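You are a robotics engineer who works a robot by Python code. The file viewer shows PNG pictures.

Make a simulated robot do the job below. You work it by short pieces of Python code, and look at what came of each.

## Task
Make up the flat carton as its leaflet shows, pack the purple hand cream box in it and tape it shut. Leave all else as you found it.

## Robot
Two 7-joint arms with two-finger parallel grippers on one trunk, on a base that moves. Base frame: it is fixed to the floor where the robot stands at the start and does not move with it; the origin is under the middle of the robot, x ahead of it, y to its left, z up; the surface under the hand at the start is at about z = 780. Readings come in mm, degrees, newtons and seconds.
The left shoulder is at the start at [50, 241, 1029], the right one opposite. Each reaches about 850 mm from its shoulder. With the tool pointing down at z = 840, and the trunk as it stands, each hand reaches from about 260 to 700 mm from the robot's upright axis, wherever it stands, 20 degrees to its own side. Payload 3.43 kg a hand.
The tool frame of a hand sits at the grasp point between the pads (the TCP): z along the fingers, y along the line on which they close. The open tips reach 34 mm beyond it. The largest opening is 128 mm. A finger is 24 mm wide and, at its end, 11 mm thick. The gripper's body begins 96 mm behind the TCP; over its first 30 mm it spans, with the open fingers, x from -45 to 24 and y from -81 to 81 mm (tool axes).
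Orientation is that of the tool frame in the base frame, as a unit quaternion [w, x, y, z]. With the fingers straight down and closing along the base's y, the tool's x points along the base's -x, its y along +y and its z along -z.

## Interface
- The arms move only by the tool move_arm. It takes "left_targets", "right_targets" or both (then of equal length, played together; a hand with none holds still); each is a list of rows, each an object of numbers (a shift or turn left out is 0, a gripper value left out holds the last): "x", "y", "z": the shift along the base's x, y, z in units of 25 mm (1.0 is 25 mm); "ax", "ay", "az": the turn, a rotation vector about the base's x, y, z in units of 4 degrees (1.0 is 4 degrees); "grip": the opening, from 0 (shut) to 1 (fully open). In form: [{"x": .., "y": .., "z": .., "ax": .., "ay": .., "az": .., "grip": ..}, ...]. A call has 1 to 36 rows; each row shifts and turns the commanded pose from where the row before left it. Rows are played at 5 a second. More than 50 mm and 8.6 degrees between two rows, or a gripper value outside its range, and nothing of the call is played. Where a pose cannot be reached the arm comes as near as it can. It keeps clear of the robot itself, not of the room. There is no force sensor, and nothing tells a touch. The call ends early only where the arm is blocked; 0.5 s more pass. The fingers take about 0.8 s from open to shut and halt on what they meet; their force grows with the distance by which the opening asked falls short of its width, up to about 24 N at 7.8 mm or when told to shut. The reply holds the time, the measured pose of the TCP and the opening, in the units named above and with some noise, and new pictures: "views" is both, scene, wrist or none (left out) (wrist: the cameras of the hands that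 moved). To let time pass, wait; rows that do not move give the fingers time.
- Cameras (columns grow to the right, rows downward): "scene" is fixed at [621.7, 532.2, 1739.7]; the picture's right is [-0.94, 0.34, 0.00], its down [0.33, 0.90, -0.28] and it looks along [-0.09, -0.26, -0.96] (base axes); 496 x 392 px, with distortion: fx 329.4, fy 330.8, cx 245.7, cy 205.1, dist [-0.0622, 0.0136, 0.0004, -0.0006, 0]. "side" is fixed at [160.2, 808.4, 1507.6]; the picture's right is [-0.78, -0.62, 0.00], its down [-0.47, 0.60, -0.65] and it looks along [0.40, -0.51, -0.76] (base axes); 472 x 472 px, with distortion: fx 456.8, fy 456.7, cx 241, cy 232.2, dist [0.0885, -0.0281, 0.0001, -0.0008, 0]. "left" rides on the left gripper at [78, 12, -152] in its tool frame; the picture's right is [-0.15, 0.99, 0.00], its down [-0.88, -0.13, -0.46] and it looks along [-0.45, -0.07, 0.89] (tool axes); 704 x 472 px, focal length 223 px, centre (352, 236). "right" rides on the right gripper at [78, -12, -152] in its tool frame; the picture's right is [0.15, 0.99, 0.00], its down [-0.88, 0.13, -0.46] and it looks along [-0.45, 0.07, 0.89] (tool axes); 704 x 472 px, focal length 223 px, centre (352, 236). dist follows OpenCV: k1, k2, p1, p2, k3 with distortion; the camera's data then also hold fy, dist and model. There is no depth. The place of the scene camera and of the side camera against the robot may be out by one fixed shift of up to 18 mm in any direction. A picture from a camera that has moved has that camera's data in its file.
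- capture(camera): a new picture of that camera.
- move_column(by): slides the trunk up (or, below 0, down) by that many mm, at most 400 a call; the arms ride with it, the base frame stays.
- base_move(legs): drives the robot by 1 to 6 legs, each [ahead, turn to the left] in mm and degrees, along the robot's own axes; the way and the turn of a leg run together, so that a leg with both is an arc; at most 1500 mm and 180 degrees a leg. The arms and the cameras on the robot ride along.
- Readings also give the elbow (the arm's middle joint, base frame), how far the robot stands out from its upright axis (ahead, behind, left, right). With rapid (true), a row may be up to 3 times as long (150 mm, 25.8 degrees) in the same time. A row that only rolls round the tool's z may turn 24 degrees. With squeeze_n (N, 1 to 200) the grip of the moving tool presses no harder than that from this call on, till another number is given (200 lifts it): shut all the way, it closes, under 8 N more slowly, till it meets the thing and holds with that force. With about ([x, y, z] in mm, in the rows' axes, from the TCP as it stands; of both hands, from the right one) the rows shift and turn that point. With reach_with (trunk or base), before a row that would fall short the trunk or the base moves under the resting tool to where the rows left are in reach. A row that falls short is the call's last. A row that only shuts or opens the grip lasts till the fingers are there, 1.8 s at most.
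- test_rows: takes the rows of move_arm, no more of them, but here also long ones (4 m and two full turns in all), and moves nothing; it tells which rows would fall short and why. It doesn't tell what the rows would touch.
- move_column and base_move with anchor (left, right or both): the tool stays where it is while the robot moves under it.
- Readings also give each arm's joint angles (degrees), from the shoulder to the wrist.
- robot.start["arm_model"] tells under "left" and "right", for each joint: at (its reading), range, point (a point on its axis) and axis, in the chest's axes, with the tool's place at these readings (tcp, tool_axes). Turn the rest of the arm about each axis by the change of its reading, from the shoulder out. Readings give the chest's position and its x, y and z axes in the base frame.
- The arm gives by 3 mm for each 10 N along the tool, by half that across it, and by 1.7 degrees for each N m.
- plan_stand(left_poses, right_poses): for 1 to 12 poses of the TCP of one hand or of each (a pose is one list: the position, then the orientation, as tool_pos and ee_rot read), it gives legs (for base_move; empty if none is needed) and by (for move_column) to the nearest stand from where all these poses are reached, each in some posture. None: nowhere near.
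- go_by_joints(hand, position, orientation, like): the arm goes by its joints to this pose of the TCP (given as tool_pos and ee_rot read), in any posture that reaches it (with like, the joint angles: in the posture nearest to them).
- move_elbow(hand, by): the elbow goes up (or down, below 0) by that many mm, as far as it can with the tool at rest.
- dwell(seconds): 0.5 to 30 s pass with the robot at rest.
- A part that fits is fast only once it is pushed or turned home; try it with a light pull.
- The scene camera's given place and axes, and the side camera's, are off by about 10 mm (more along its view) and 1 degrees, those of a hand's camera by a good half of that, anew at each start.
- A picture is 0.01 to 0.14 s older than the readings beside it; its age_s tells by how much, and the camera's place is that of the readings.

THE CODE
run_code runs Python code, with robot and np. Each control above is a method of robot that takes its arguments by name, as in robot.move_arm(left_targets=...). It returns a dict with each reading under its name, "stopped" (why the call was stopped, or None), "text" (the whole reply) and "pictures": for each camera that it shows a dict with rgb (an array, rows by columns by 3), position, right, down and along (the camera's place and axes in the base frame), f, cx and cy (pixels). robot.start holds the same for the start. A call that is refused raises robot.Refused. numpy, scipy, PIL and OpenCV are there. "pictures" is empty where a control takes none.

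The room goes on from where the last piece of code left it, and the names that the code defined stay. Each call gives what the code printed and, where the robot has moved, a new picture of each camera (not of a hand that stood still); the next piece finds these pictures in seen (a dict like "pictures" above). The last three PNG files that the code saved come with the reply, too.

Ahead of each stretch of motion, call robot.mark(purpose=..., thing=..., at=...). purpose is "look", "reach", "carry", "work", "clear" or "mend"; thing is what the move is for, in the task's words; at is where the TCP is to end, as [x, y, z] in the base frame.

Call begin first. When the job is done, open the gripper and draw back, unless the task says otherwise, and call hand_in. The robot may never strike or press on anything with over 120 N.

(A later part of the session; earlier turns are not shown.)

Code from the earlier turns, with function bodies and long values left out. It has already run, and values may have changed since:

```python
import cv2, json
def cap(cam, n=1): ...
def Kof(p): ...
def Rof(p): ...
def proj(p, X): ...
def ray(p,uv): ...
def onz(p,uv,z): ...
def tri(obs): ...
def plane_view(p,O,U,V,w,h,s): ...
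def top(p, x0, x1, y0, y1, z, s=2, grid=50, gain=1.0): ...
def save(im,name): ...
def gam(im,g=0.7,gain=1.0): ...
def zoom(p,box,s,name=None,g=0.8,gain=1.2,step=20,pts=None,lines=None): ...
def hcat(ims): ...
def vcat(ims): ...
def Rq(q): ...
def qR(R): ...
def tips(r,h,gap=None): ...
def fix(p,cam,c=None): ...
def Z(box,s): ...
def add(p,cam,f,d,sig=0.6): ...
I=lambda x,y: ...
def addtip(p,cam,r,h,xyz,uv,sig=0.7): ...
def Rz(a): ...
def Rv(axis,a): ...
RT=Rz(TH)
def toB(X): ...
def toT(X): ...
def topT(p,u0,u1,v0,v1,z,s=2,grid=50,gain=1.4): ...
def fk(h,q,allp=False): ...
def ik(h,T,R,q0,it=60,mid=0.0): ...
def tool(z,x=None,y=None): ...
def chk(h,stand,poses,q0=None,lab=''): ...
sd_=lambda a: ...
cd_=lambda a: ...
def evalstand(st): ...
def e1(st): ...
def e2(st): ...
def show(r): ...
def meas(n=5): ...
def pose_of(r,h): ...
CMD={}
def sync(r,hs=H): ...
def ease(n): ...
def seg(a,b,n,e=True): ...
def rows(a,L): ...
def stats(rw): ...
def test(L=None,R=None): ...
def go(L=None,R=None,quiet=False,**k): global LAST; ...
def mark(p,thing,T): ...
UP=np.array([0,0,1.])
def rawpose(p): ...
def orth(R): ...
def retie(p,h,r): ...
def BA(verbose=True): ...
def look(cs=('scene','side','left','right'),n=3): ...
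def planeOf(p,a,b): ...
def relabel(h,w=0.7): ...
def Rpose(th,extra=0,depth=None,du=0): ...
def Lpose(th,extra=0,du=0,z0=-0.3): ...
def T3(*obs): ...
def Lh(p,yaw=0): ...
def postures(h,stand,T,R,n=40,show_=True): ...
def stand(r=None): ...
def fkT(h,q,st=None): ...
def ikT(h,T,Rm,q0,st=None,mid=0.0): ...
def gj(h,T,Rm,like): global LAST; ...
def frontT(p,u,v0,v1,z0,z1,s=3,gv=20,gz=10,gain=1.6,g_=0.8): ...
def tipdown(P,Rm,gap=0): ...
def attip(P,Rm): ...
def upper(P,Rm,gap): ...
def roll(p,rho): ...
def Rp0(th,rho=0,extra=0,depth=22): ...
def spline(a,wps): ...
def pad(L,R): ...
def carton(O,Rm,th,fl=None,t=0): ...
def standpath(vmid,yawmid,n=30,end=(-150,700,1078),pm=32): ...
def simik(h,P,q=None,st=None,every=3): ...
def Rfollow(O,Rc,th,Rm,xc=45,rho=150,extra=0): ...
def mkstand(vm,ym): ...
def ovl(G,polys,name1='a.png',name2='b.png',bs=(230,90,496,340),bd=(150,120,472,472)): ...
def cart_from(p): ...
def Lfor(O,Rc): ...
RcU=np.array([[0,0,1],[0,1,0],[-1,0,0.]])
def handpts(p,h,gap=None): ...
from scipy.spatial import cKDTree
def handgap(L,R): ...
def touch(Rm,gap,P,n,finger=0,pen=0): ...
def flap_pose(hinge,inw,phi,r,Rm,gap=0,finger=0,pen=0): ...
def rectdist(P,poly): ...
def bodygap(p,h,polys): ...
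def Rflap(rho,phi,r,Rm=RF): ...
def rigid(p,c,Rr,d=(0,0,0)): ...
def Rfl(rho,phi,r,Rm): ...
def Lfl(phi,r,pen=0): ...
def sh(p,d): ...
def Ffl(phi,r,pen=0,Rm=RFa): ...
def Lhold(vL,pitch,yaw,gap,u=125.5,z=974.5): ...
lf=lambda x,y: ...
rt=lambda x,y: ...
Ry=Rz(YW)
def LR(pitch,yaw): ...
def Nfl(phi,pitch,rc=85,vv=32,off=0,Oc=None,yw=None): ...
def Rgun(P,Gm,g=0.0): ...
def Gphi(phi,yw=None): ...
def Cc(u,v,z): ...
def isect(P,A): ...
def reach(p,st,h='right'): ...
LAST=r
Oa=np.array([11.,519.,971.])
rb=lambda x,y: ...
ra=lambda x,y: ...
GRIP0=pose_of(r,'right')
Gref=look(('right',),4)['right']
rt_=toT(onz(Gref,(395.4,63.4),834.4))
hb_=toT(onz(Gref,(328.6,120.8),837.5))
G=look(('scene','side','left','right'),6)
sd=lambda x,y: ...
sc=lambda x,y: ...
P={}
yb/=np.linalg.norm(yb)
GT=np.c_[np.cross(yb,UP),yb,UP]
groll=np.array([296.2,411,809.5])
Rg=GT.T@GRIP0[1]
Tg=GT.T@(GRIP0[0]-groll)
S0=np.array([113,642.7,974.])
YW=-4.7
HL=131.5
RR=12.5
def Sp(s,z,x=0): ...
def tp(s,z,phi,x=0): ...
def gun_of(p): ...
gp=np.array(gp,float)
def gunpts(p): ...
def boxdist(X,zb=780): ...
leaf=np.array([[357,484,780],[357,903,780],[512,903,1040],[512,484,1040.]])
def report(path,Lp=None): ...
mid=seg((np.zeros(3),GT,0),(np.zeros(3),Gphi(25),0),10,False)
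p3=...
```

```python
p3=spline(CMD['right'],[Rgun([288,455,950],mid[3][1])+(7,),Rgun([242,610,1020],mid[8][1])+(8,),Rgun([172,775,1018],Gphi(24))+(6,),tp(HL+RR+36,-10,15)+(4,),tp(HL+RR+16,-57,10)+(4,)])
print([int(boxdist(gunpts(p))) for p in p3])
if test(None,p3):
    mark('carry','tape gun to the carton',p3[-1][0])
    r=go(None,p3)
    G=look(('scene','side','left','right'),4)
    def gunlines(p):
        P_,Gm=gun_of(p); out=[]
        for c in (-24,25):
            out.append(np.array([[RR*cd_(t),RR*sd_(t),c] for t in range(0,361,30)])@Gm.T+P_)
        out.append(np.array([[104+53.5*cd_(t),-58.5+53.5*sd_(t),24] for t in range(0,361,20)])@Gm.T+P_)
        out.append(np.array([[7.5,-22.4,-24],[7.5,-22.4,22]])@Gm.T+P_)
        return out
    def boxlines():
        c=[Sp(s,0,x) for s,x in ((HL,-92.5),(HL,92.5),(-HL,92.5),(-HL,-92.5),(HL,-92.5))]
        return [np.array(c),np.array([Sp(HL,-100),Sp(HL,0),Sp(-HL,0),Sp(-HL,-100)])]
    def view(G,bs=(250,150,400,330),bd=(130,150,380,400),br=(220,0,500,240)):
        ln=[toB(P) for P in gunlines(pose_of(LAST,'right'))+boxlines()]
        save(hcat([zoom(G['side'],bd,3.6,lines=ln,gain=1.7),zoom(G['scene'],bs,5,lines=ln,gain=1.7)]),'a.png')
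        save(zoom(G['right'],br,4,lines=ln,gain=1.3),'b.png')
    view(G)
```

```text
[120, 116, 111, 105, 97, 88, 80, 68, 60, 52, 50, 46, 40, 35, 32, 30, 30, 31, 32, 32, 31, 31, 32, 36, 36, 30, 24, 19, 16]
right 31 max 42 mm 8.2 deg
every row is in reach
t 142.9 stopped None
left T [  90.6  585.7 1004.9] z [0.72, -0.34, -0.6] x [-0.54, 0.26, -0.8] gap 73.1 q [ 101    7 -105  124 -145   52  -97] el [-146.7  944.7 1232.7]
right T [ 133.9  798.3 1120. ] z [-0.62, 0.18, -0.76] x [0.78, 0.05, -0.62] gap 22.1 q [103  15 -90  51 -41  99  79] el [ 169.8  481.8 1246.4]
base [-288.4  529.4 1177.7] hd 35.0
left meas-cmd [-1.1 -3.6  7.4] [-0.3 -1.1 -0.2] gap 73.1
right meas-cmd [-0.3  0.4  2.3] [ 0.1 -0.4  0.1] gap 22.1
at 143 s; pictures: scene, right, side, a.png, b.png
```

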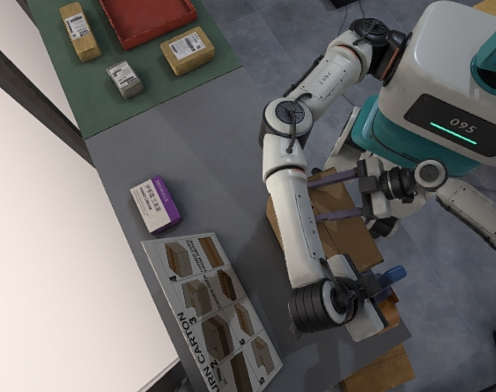

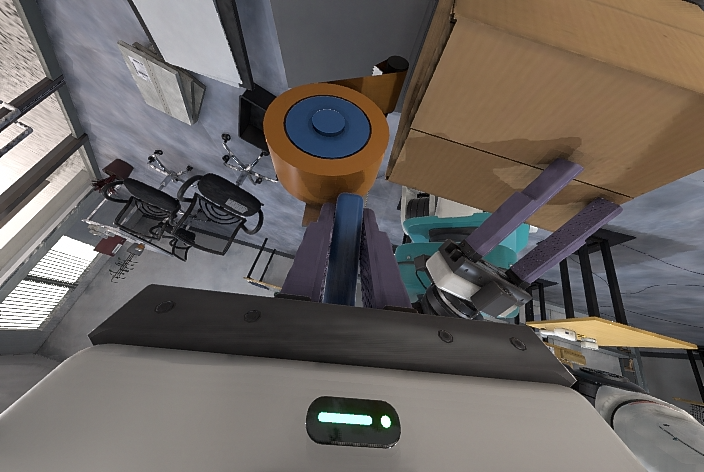

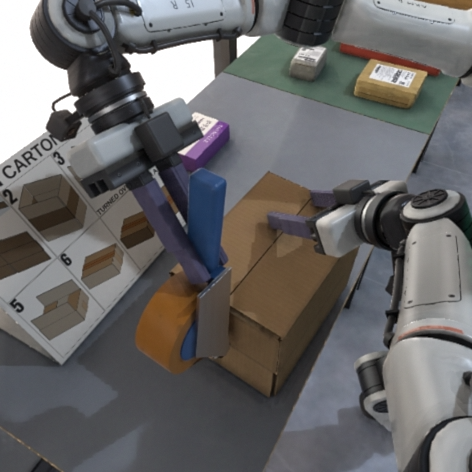

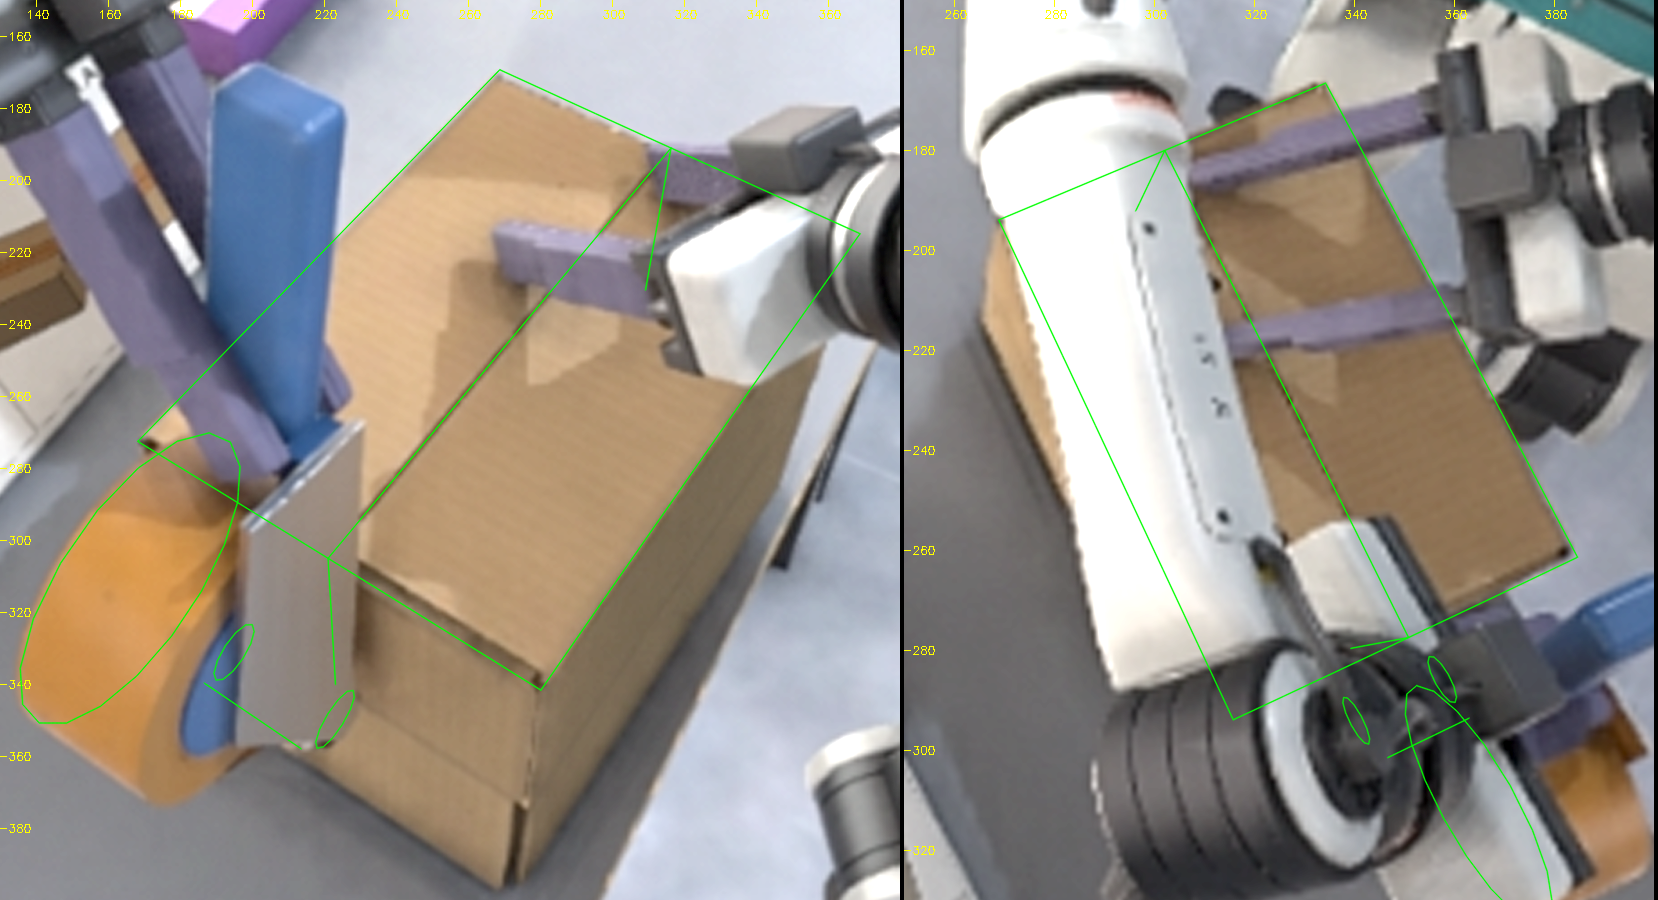

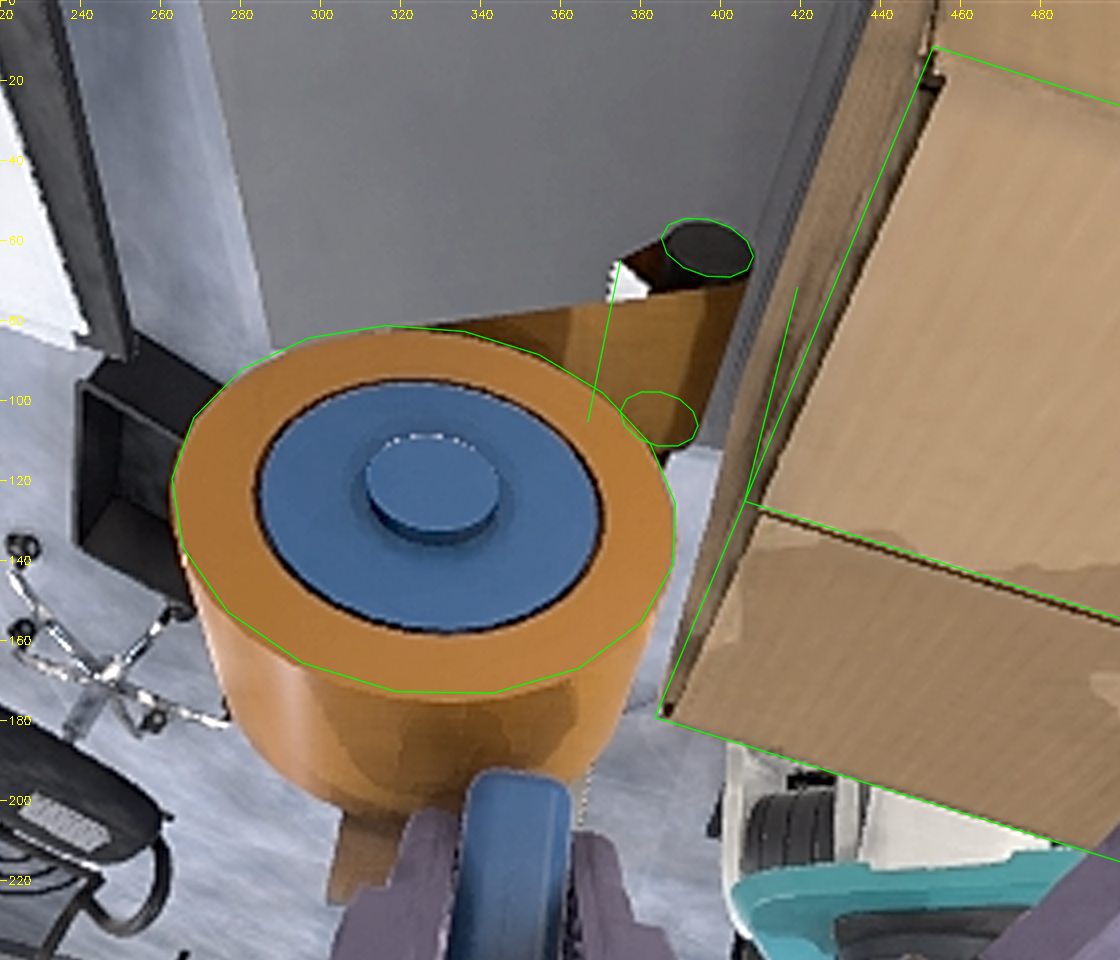

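```python
OFF=np.array([0.3,-0.4,-2.3])
def tpc(s,z,phi,x=0): return sh(tp(s,z,phi,x),OFF)
def corner(side,ang,dl,phi):
    rr=5+RR-dl; return tpc(side*(HL-5+rr*cd_(ang)),-5+rr*sd_(ang),phi)
pa=seg(CMD['right'],tpc(HL+RR-5,-57,10),4)
pb=seg(pa[-1],corner(1,0,5,14),6,False)+[corner(1,30,4.5,15),corner(1,60,3.5,16)]
mark('work','tape on the left end wall',pb[-1][0])
r=go(None,pa); G1=look(('right',),3)['right']; L1=dict(LAST)
r=go(None,pb)
G=look(('scene','side','left','right'),4); view(G)
save(hcat([zoom(G1,(340,0,480,160),5,gain=1.5),zoom(G['right'],(340,0,480,160),5,gain=1.5)]),'c.png')
```

```text
t 143.9 stopped None
left T [  90.6  585.8 1005. ] z [0.73, -0.34, -0.6] x [-0.54, 0.26, -0.8] gap 73.1 q [ 101    7 -105  124 -145   52  -97] el [-146.7  944.7 1232.7]
right T [ 132.8  779.1 1117.7] z [-0.62, 0.2, -0.76] x [0.78, 0.07, -0.62] gap 22.1 q [103  21 -91  59 -40  96  80] el [ 179.   453.7 1243.7]
base [-288.4  529.4 1179.9] hd 35.0
left meas-cmd [-1.  -3.5  7.5] [-0.4 -1.4 -0.3] gap 73.1
right meas-cmd [0.  2.5 2.3] [ 1.4 -0.5  0.1] gap 22.1
t 145.9 stopped None
left T [  90.5  585.7 1004.9] z [0.73, -0.34, -0.6] x [-0.54, 0.26, -0.8] gap 73.1 q [ 101    7 -105  124 -145   52  -97] el [-146.7  944.7 1232.7]
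right T [ 129.3  750.  1180.5] z [-0.61, 0.26, -0.74] x [0.79, 0.12, -0.61] gap 22.1 q [108  26 -87  64 -38  97  82] el [ 179.4  418.5 1268.5]
base [-288.4  529.4 1179.8] hd 35.0
left meas-cmd [-1.2 -3.7  7.4] [-0.4 -1.4 -0.3] gap 73.1
right meas-cmd [-1.3 -0.3  2.4] [ 0.  -0.5  0.3] gap 22.1
at 146 s; pictures: scene, right, side, a.png, b.png, c.png
```

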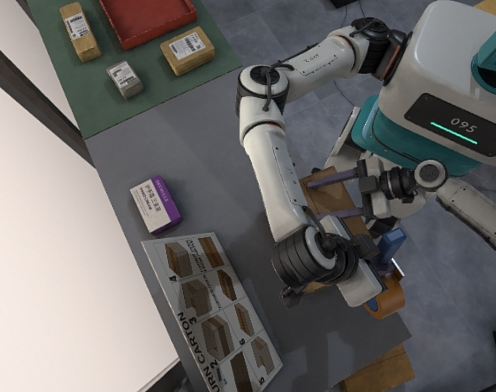

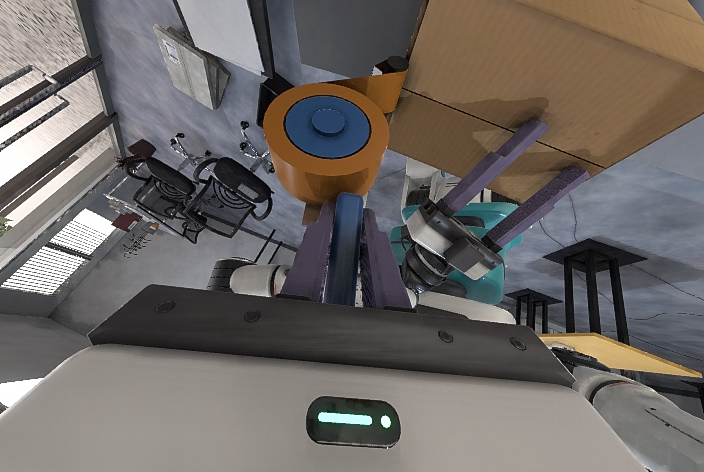

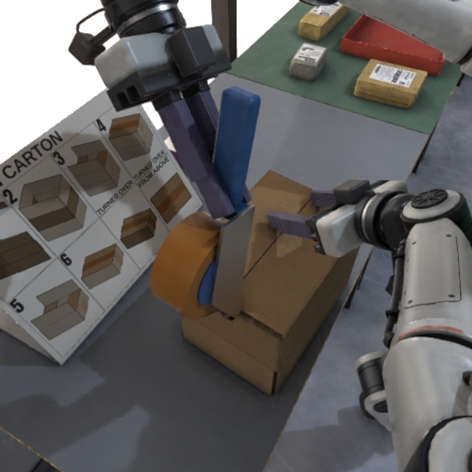

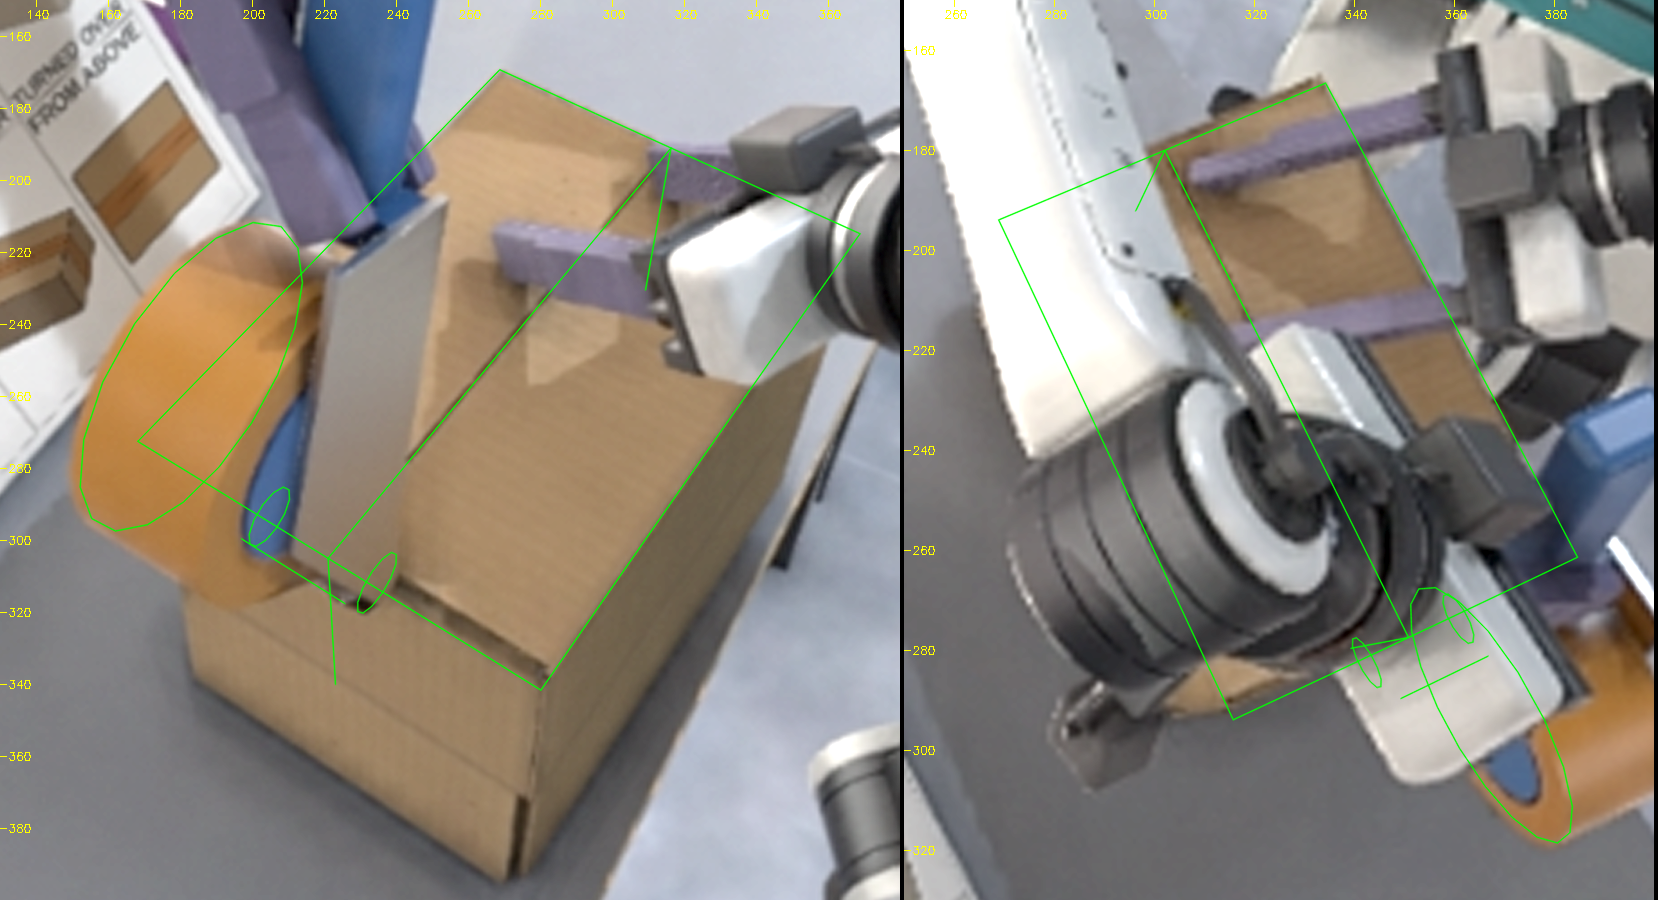

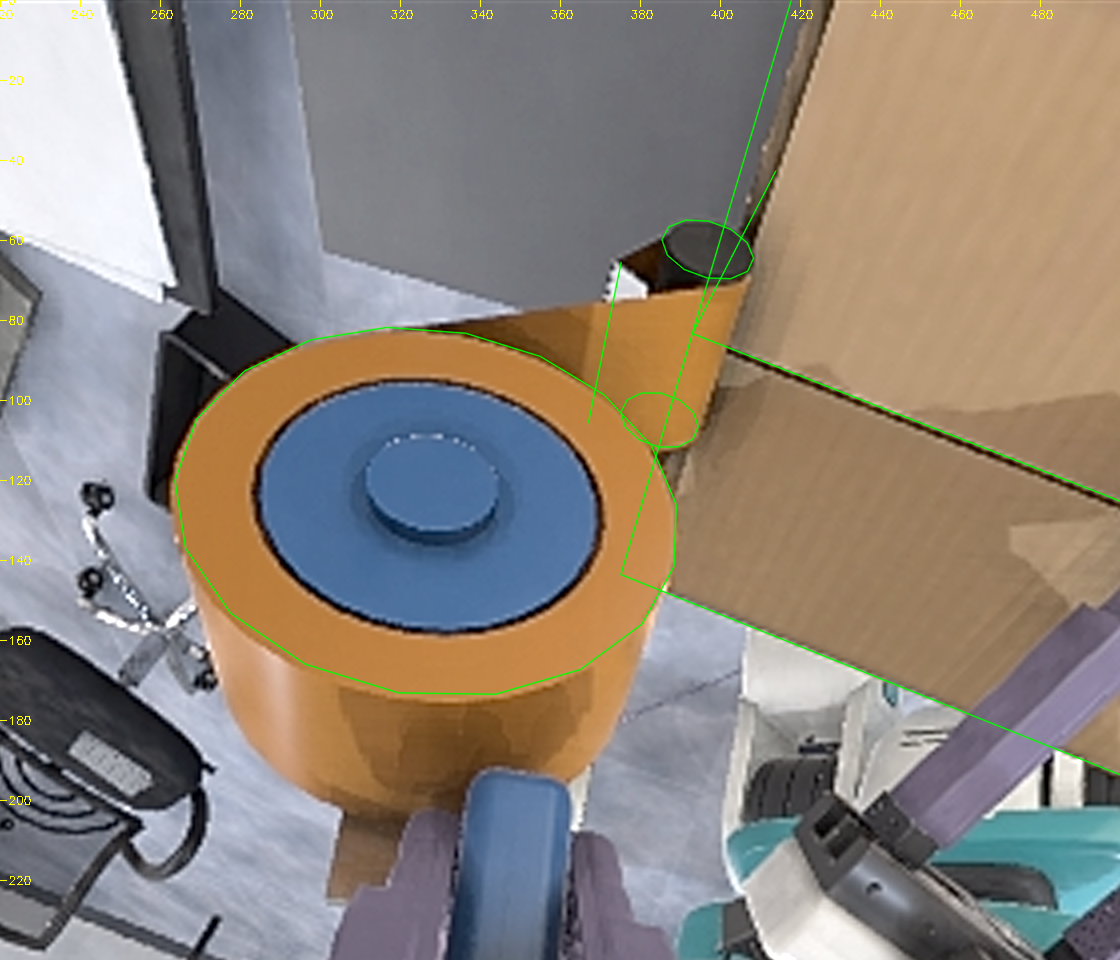

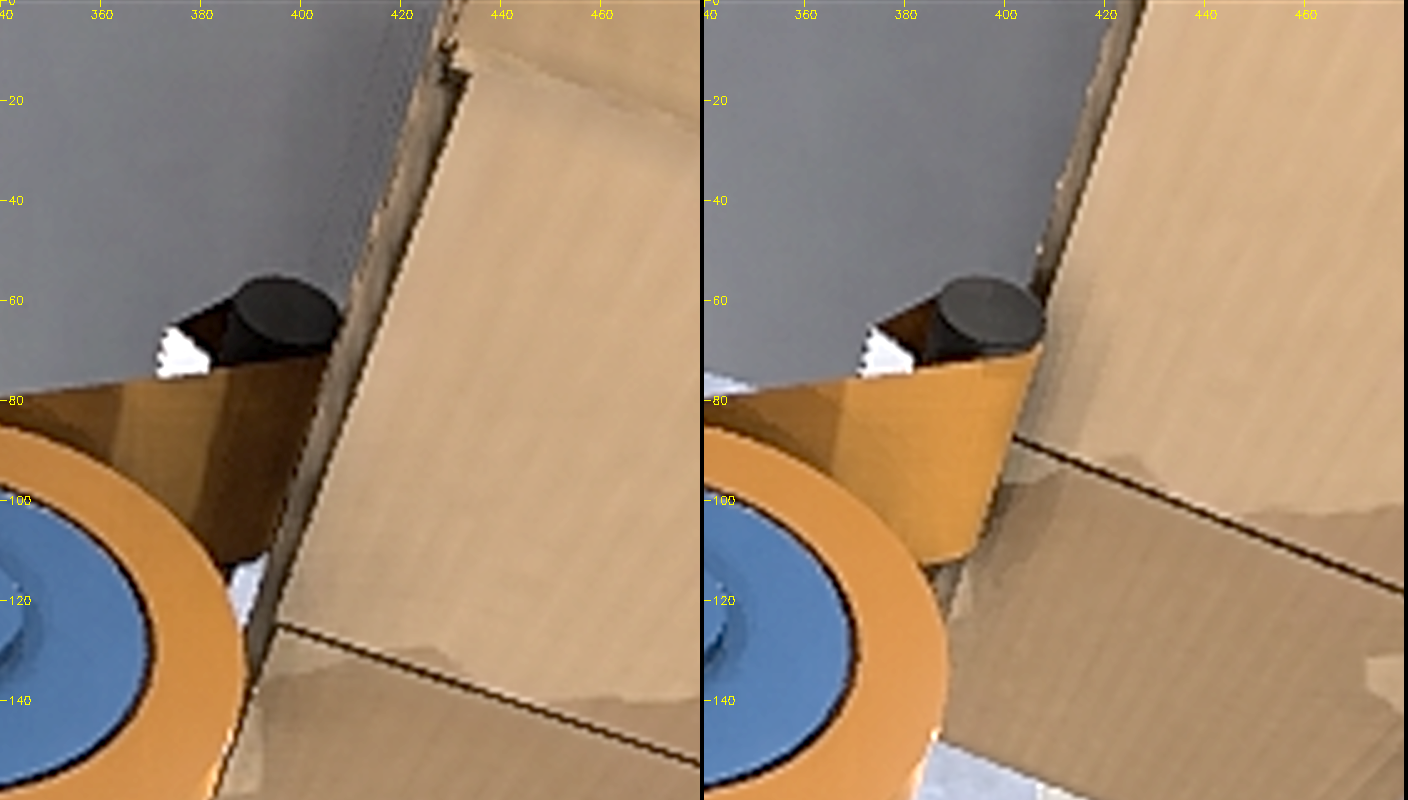

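```python
G=look(('scene','side','left','right'),8)
P_,Gm=gun_of(pose_of(LAST,'right'))
def gunview(p,P_,Gm,c,s=5):
    # columns: b from +40 down to -130 ; rows: a from 200 down to -30
    o=P_+Gm@np.array([200,40,c]); im=plane_view(p,toB(o),-RT@Gm[:,1],-RT@Gm[:,0],170,230,s)
    im=gam(im,0.8,1.6).copy()
    for a in range(-20,201,20):
        for b in range(-120,41,20): cv2.drawMarker(im,(int((40-b)*s),int((200-a)*s)),(0,255,255) if (a or b) else (255,0,0),cv2.MARKER_CROSS,5,1)
    cv2.circle(im,(40*s,200*s),int(RR*s),(0,255,0),1)
    return im
save(hcat([gunview(G['side'],P_,Gm,-29,4),zoom(G['side'],(170,270,300,410),6.5,gain=1.9,step=10)]),'a.png')
save(gam(G['left']['rgb'],0.8,1.8),'b.png')
```

```text
at 146 s; pictures: a.png, b.png
```

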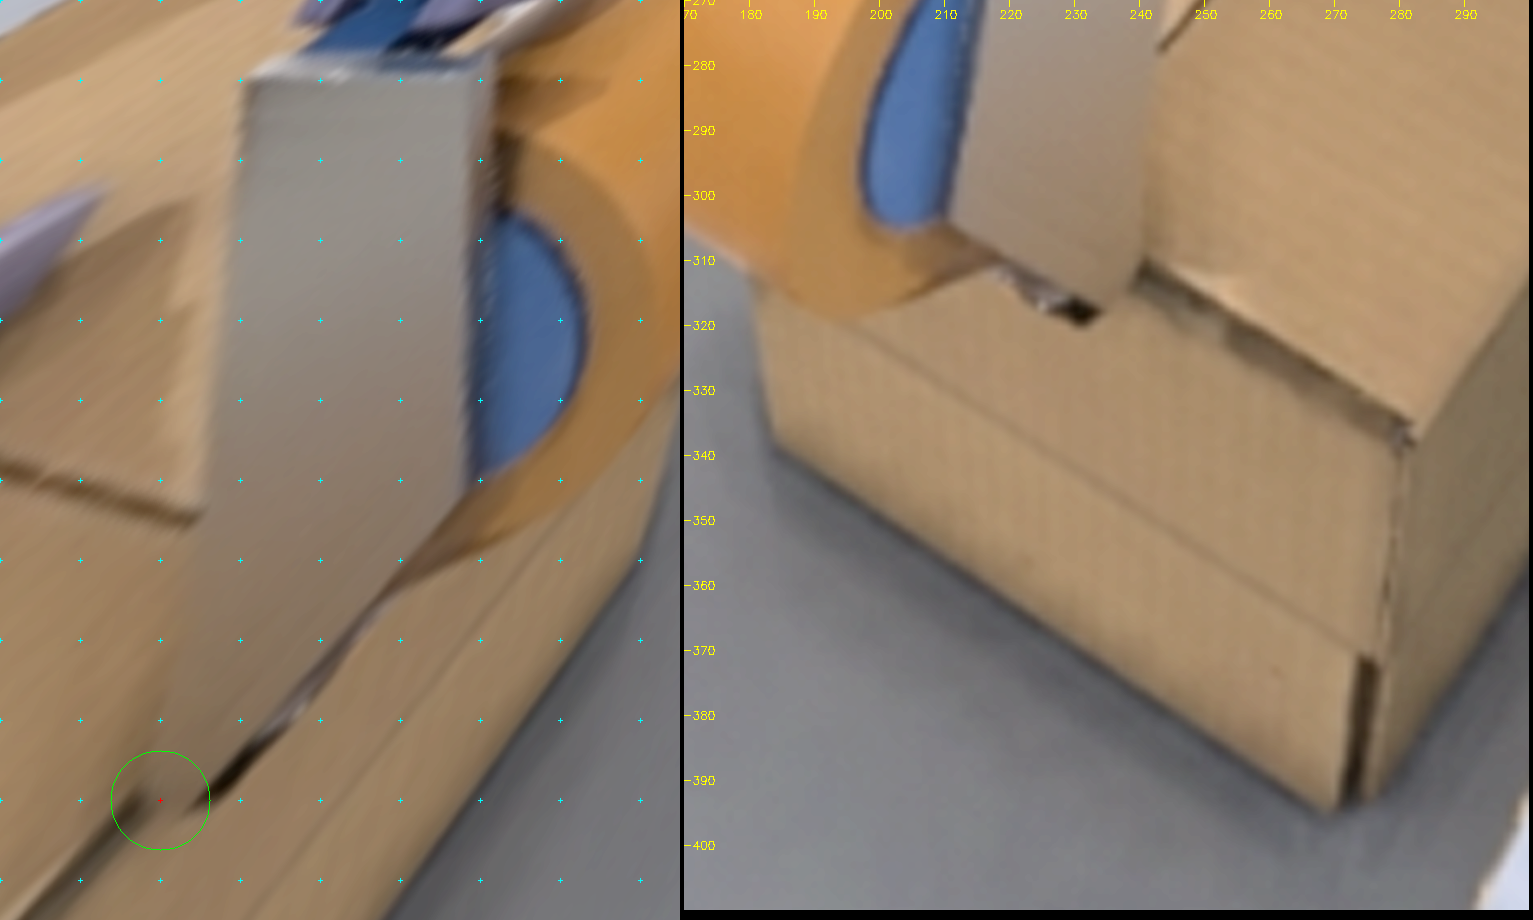

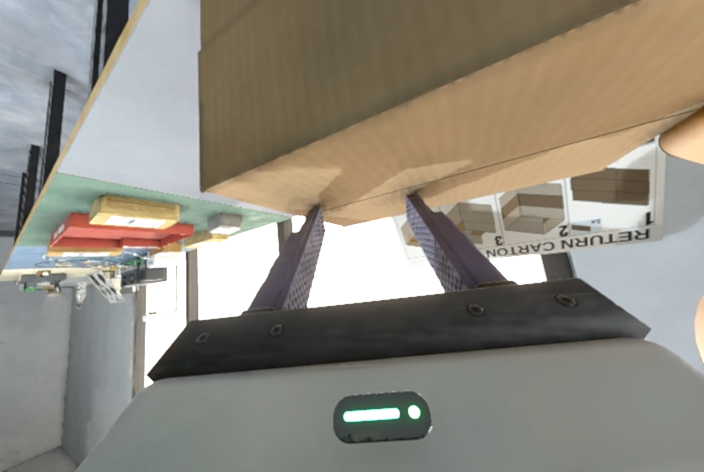

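```python
S0=S0+Rz(YW)@np.array([0,-4,0.])
pa=spline(CMD['right'],[tpc(HL+RR+8,-12,9)+(2,),tpc(HL+RR+7,-52,0)+(4,),tpc(HL+RR-12,-56,0)+(3,)])
print([int(reach(p,stand())) for p in pa],[int(boxdist(gunpts(p))) for p in pa])
pl=seg(CMD['left'],sh(CMD['left'],(0,0,-2.5)),3)
if test(pl,pa):
    mark('mend','tape on the left end wall',pa[-1][0])
    r=go(pl,pa)
    G=look(('scene','side','left','right'),4); view(G)
    print((gun_of(pose_of(LAST,'right'))[0]-S0)@Rz(YW))
```

```text
[554, 575, 587, 599, 607, 610, 606, 599, 594] [1, 7, 8, 7, 7, 6, 2, -6, -12]
left 9 max 1 mm 0.0 deg
right 9 max 22 mm 3.8 deg
every row is in reach
t 148.7 stopped None
left T [  90.9  586.3 1003.3] z [0.73, -0.35, -0.59] x [-0.54, 0.26, -0.8] gap 73.1 q [ 101    7 -105  124 -146   52  -96] el [-151.3  945.2 1232. ]
right T [ 134.3  804.  1117.4] z [-0.63, 0.07, -0.77] x [0.77, -0.04, -0.63] gap 22.1 q [ 113    1 -129   36   -9  104   69] el [ 125.3  531.5 1289.3]
base [-288.4  529.4 1180.5] hd 35.0
left meas-cmd [-0.8 -3.   8.3] [-0.6 -1.5 -0.4] gap 73.1
right meas-cmd [-0.4  3.6  3.4] [ 1.5 -0.6  0. ] gap 22.1
[  1.3 140.5 -55.7]
at 149 s; pictures: scene, right, side, a.png, b.png
```

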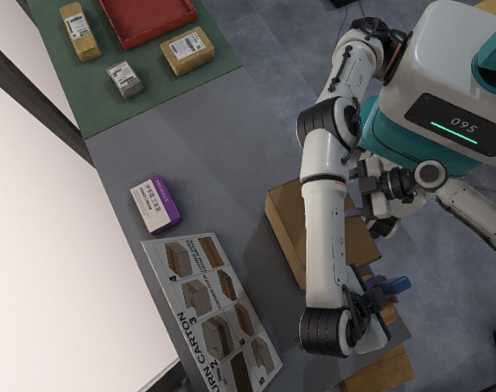

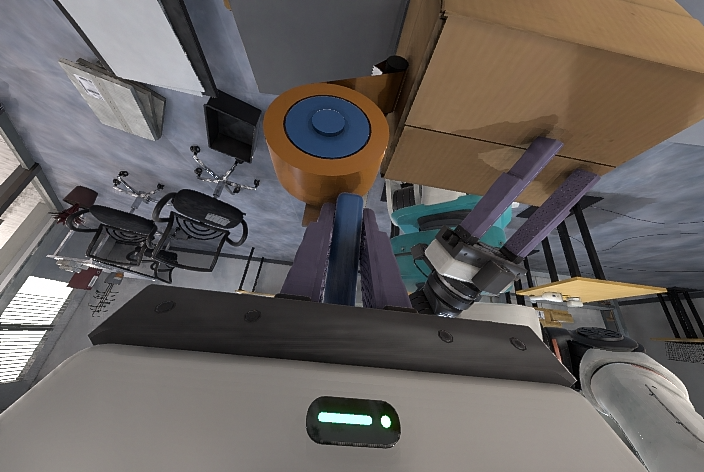

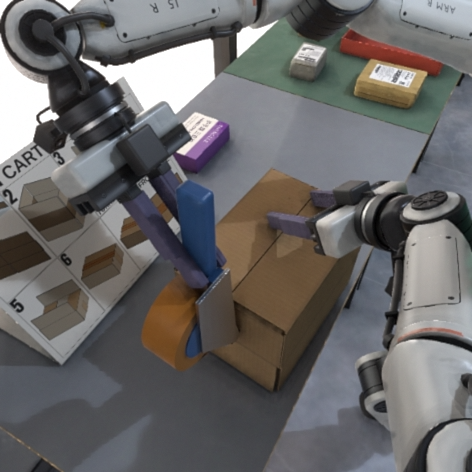

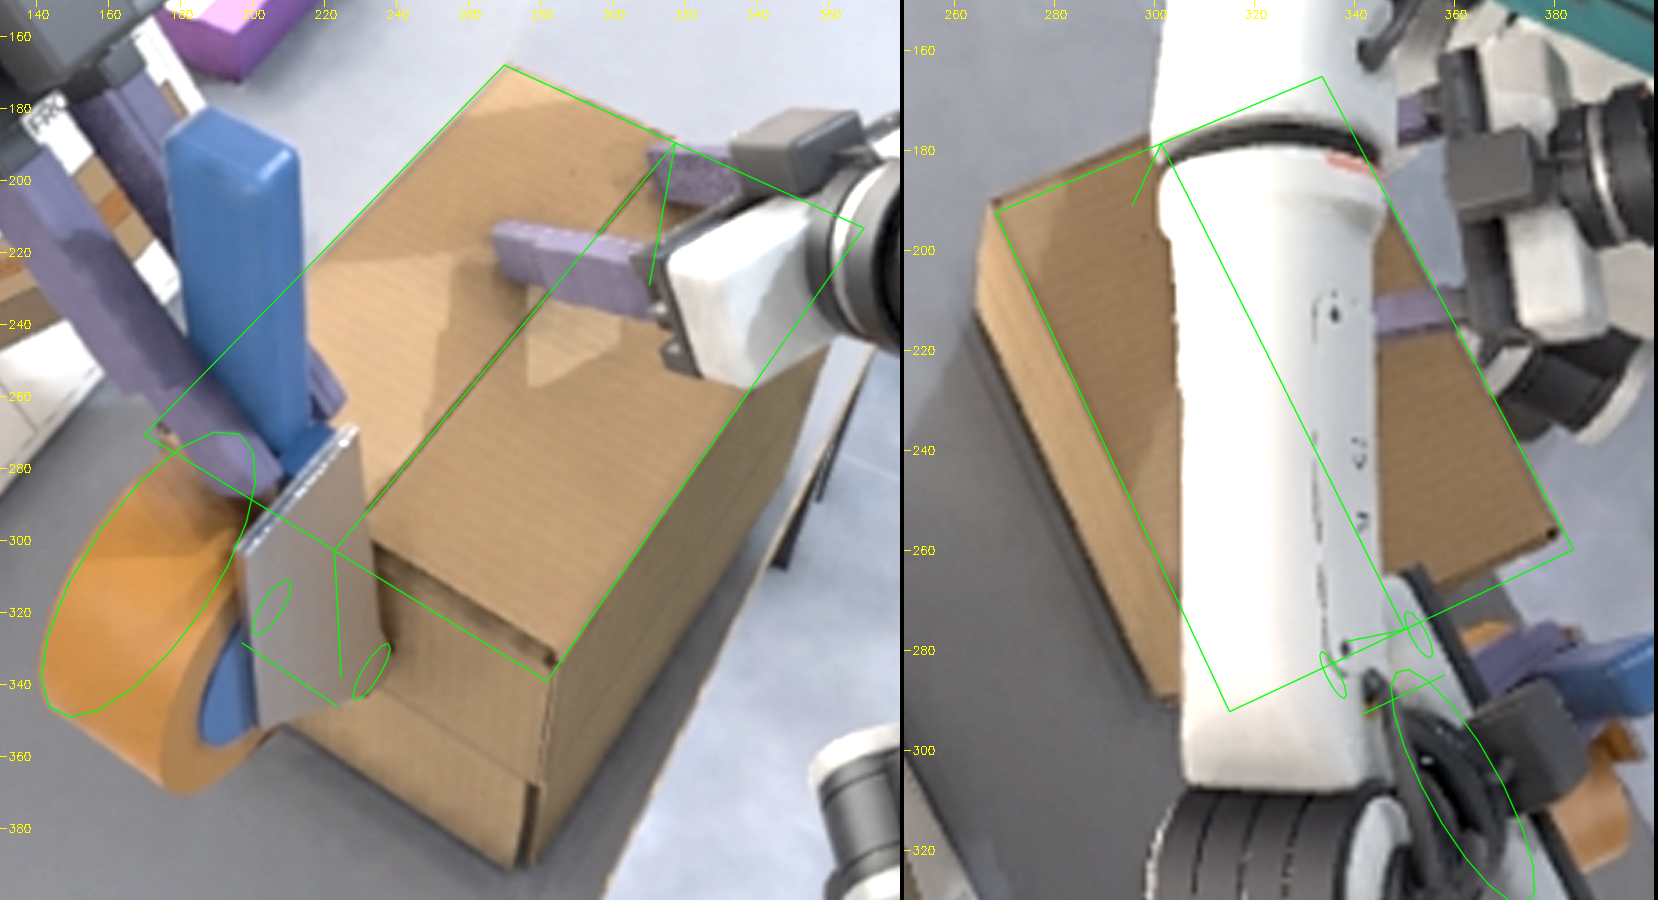

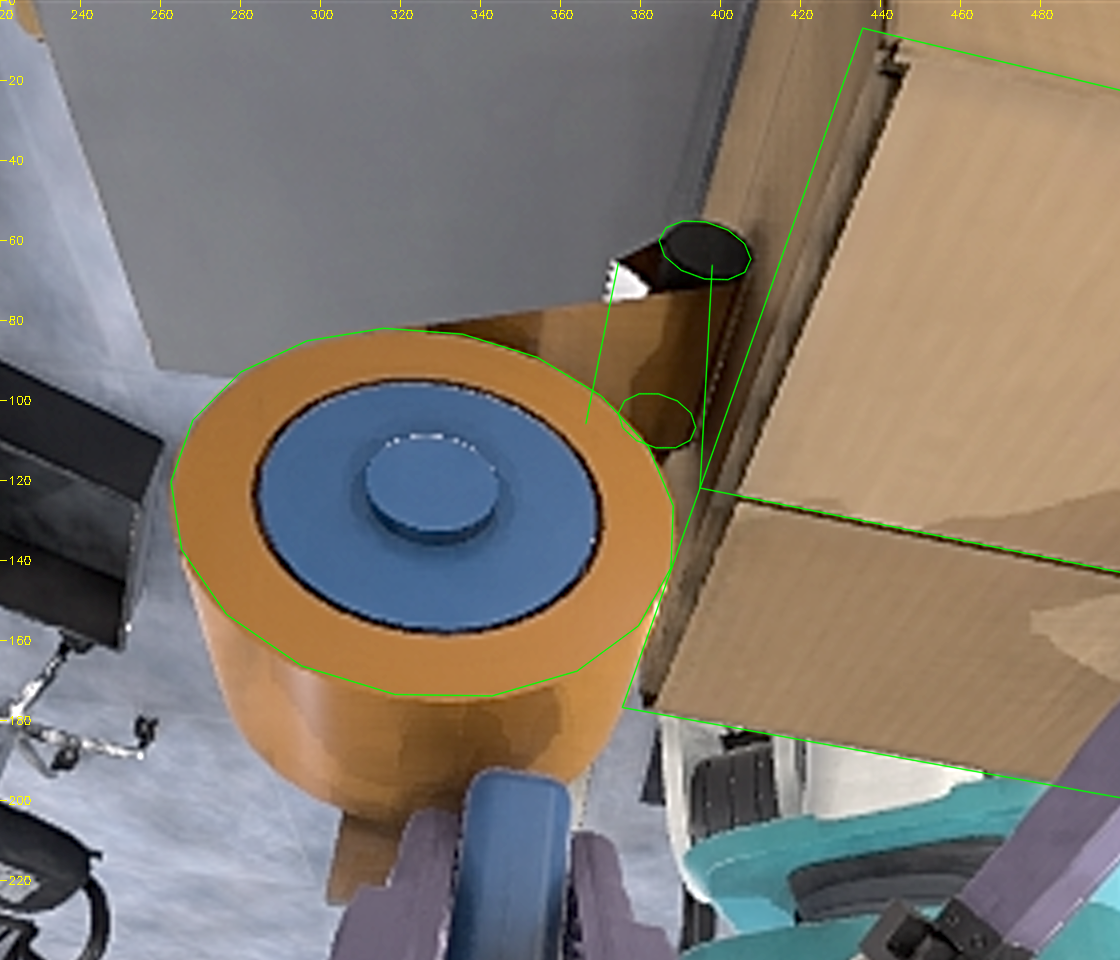

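```python
Gp=G
pb=seg(CMD['right'],tpc(HL+RR-12,-21,0),5)
if test(None,pb):
    mark('work','tape on the left end wall',pb[-1][0])
    r=go(None,pb)
    G=look(('scene','side','left','right'),5); view(G)
    print((gun_of(pose_of(LAST,'right'))[0]-S0)@Rz(YW))
    save(hcat([zoom(Gp['right'],(350,0,470,150),6,gain=1.9),zoom(G['right'],(350,0,470,150),6,gain=1.9)]),'c.png')
```

```text
right 5 max 9 mm 0.0 deg
every row is in reach
t 150.2 stopped None
left T [  90.9  586.6 1003.2] z [0.73, -0.35, -0.59] x [-0.54, 0.26, -0.8] gap 73.1 q [ 101    7 -105  124 -145   52  -96] el [-151.3  945.2 1232. ]
right T [ 134.9  804.2 1152.4] z [-0.63, 0.06, -0.77] x [0.77, -0.05, -0.63] gap 22.1 q [ 113   -1 -125   27  -11  111   71] el [ 117.   544.4 1289.9]
base [-288.4  529.4 1178.7] hd 35.0
left meas-cmd [-0.7 -2.7  8.2] [-0.6 -1.5 -0.4] gap 73.1
right meas-cmd [0.1 3.8 3.4] [ 1.2 -0.6  0.1] gap 22.1
[  1.9 139.6 -20.6]
at 150 s; pictures: scene, right, side, a.png, b.png, c.png
```

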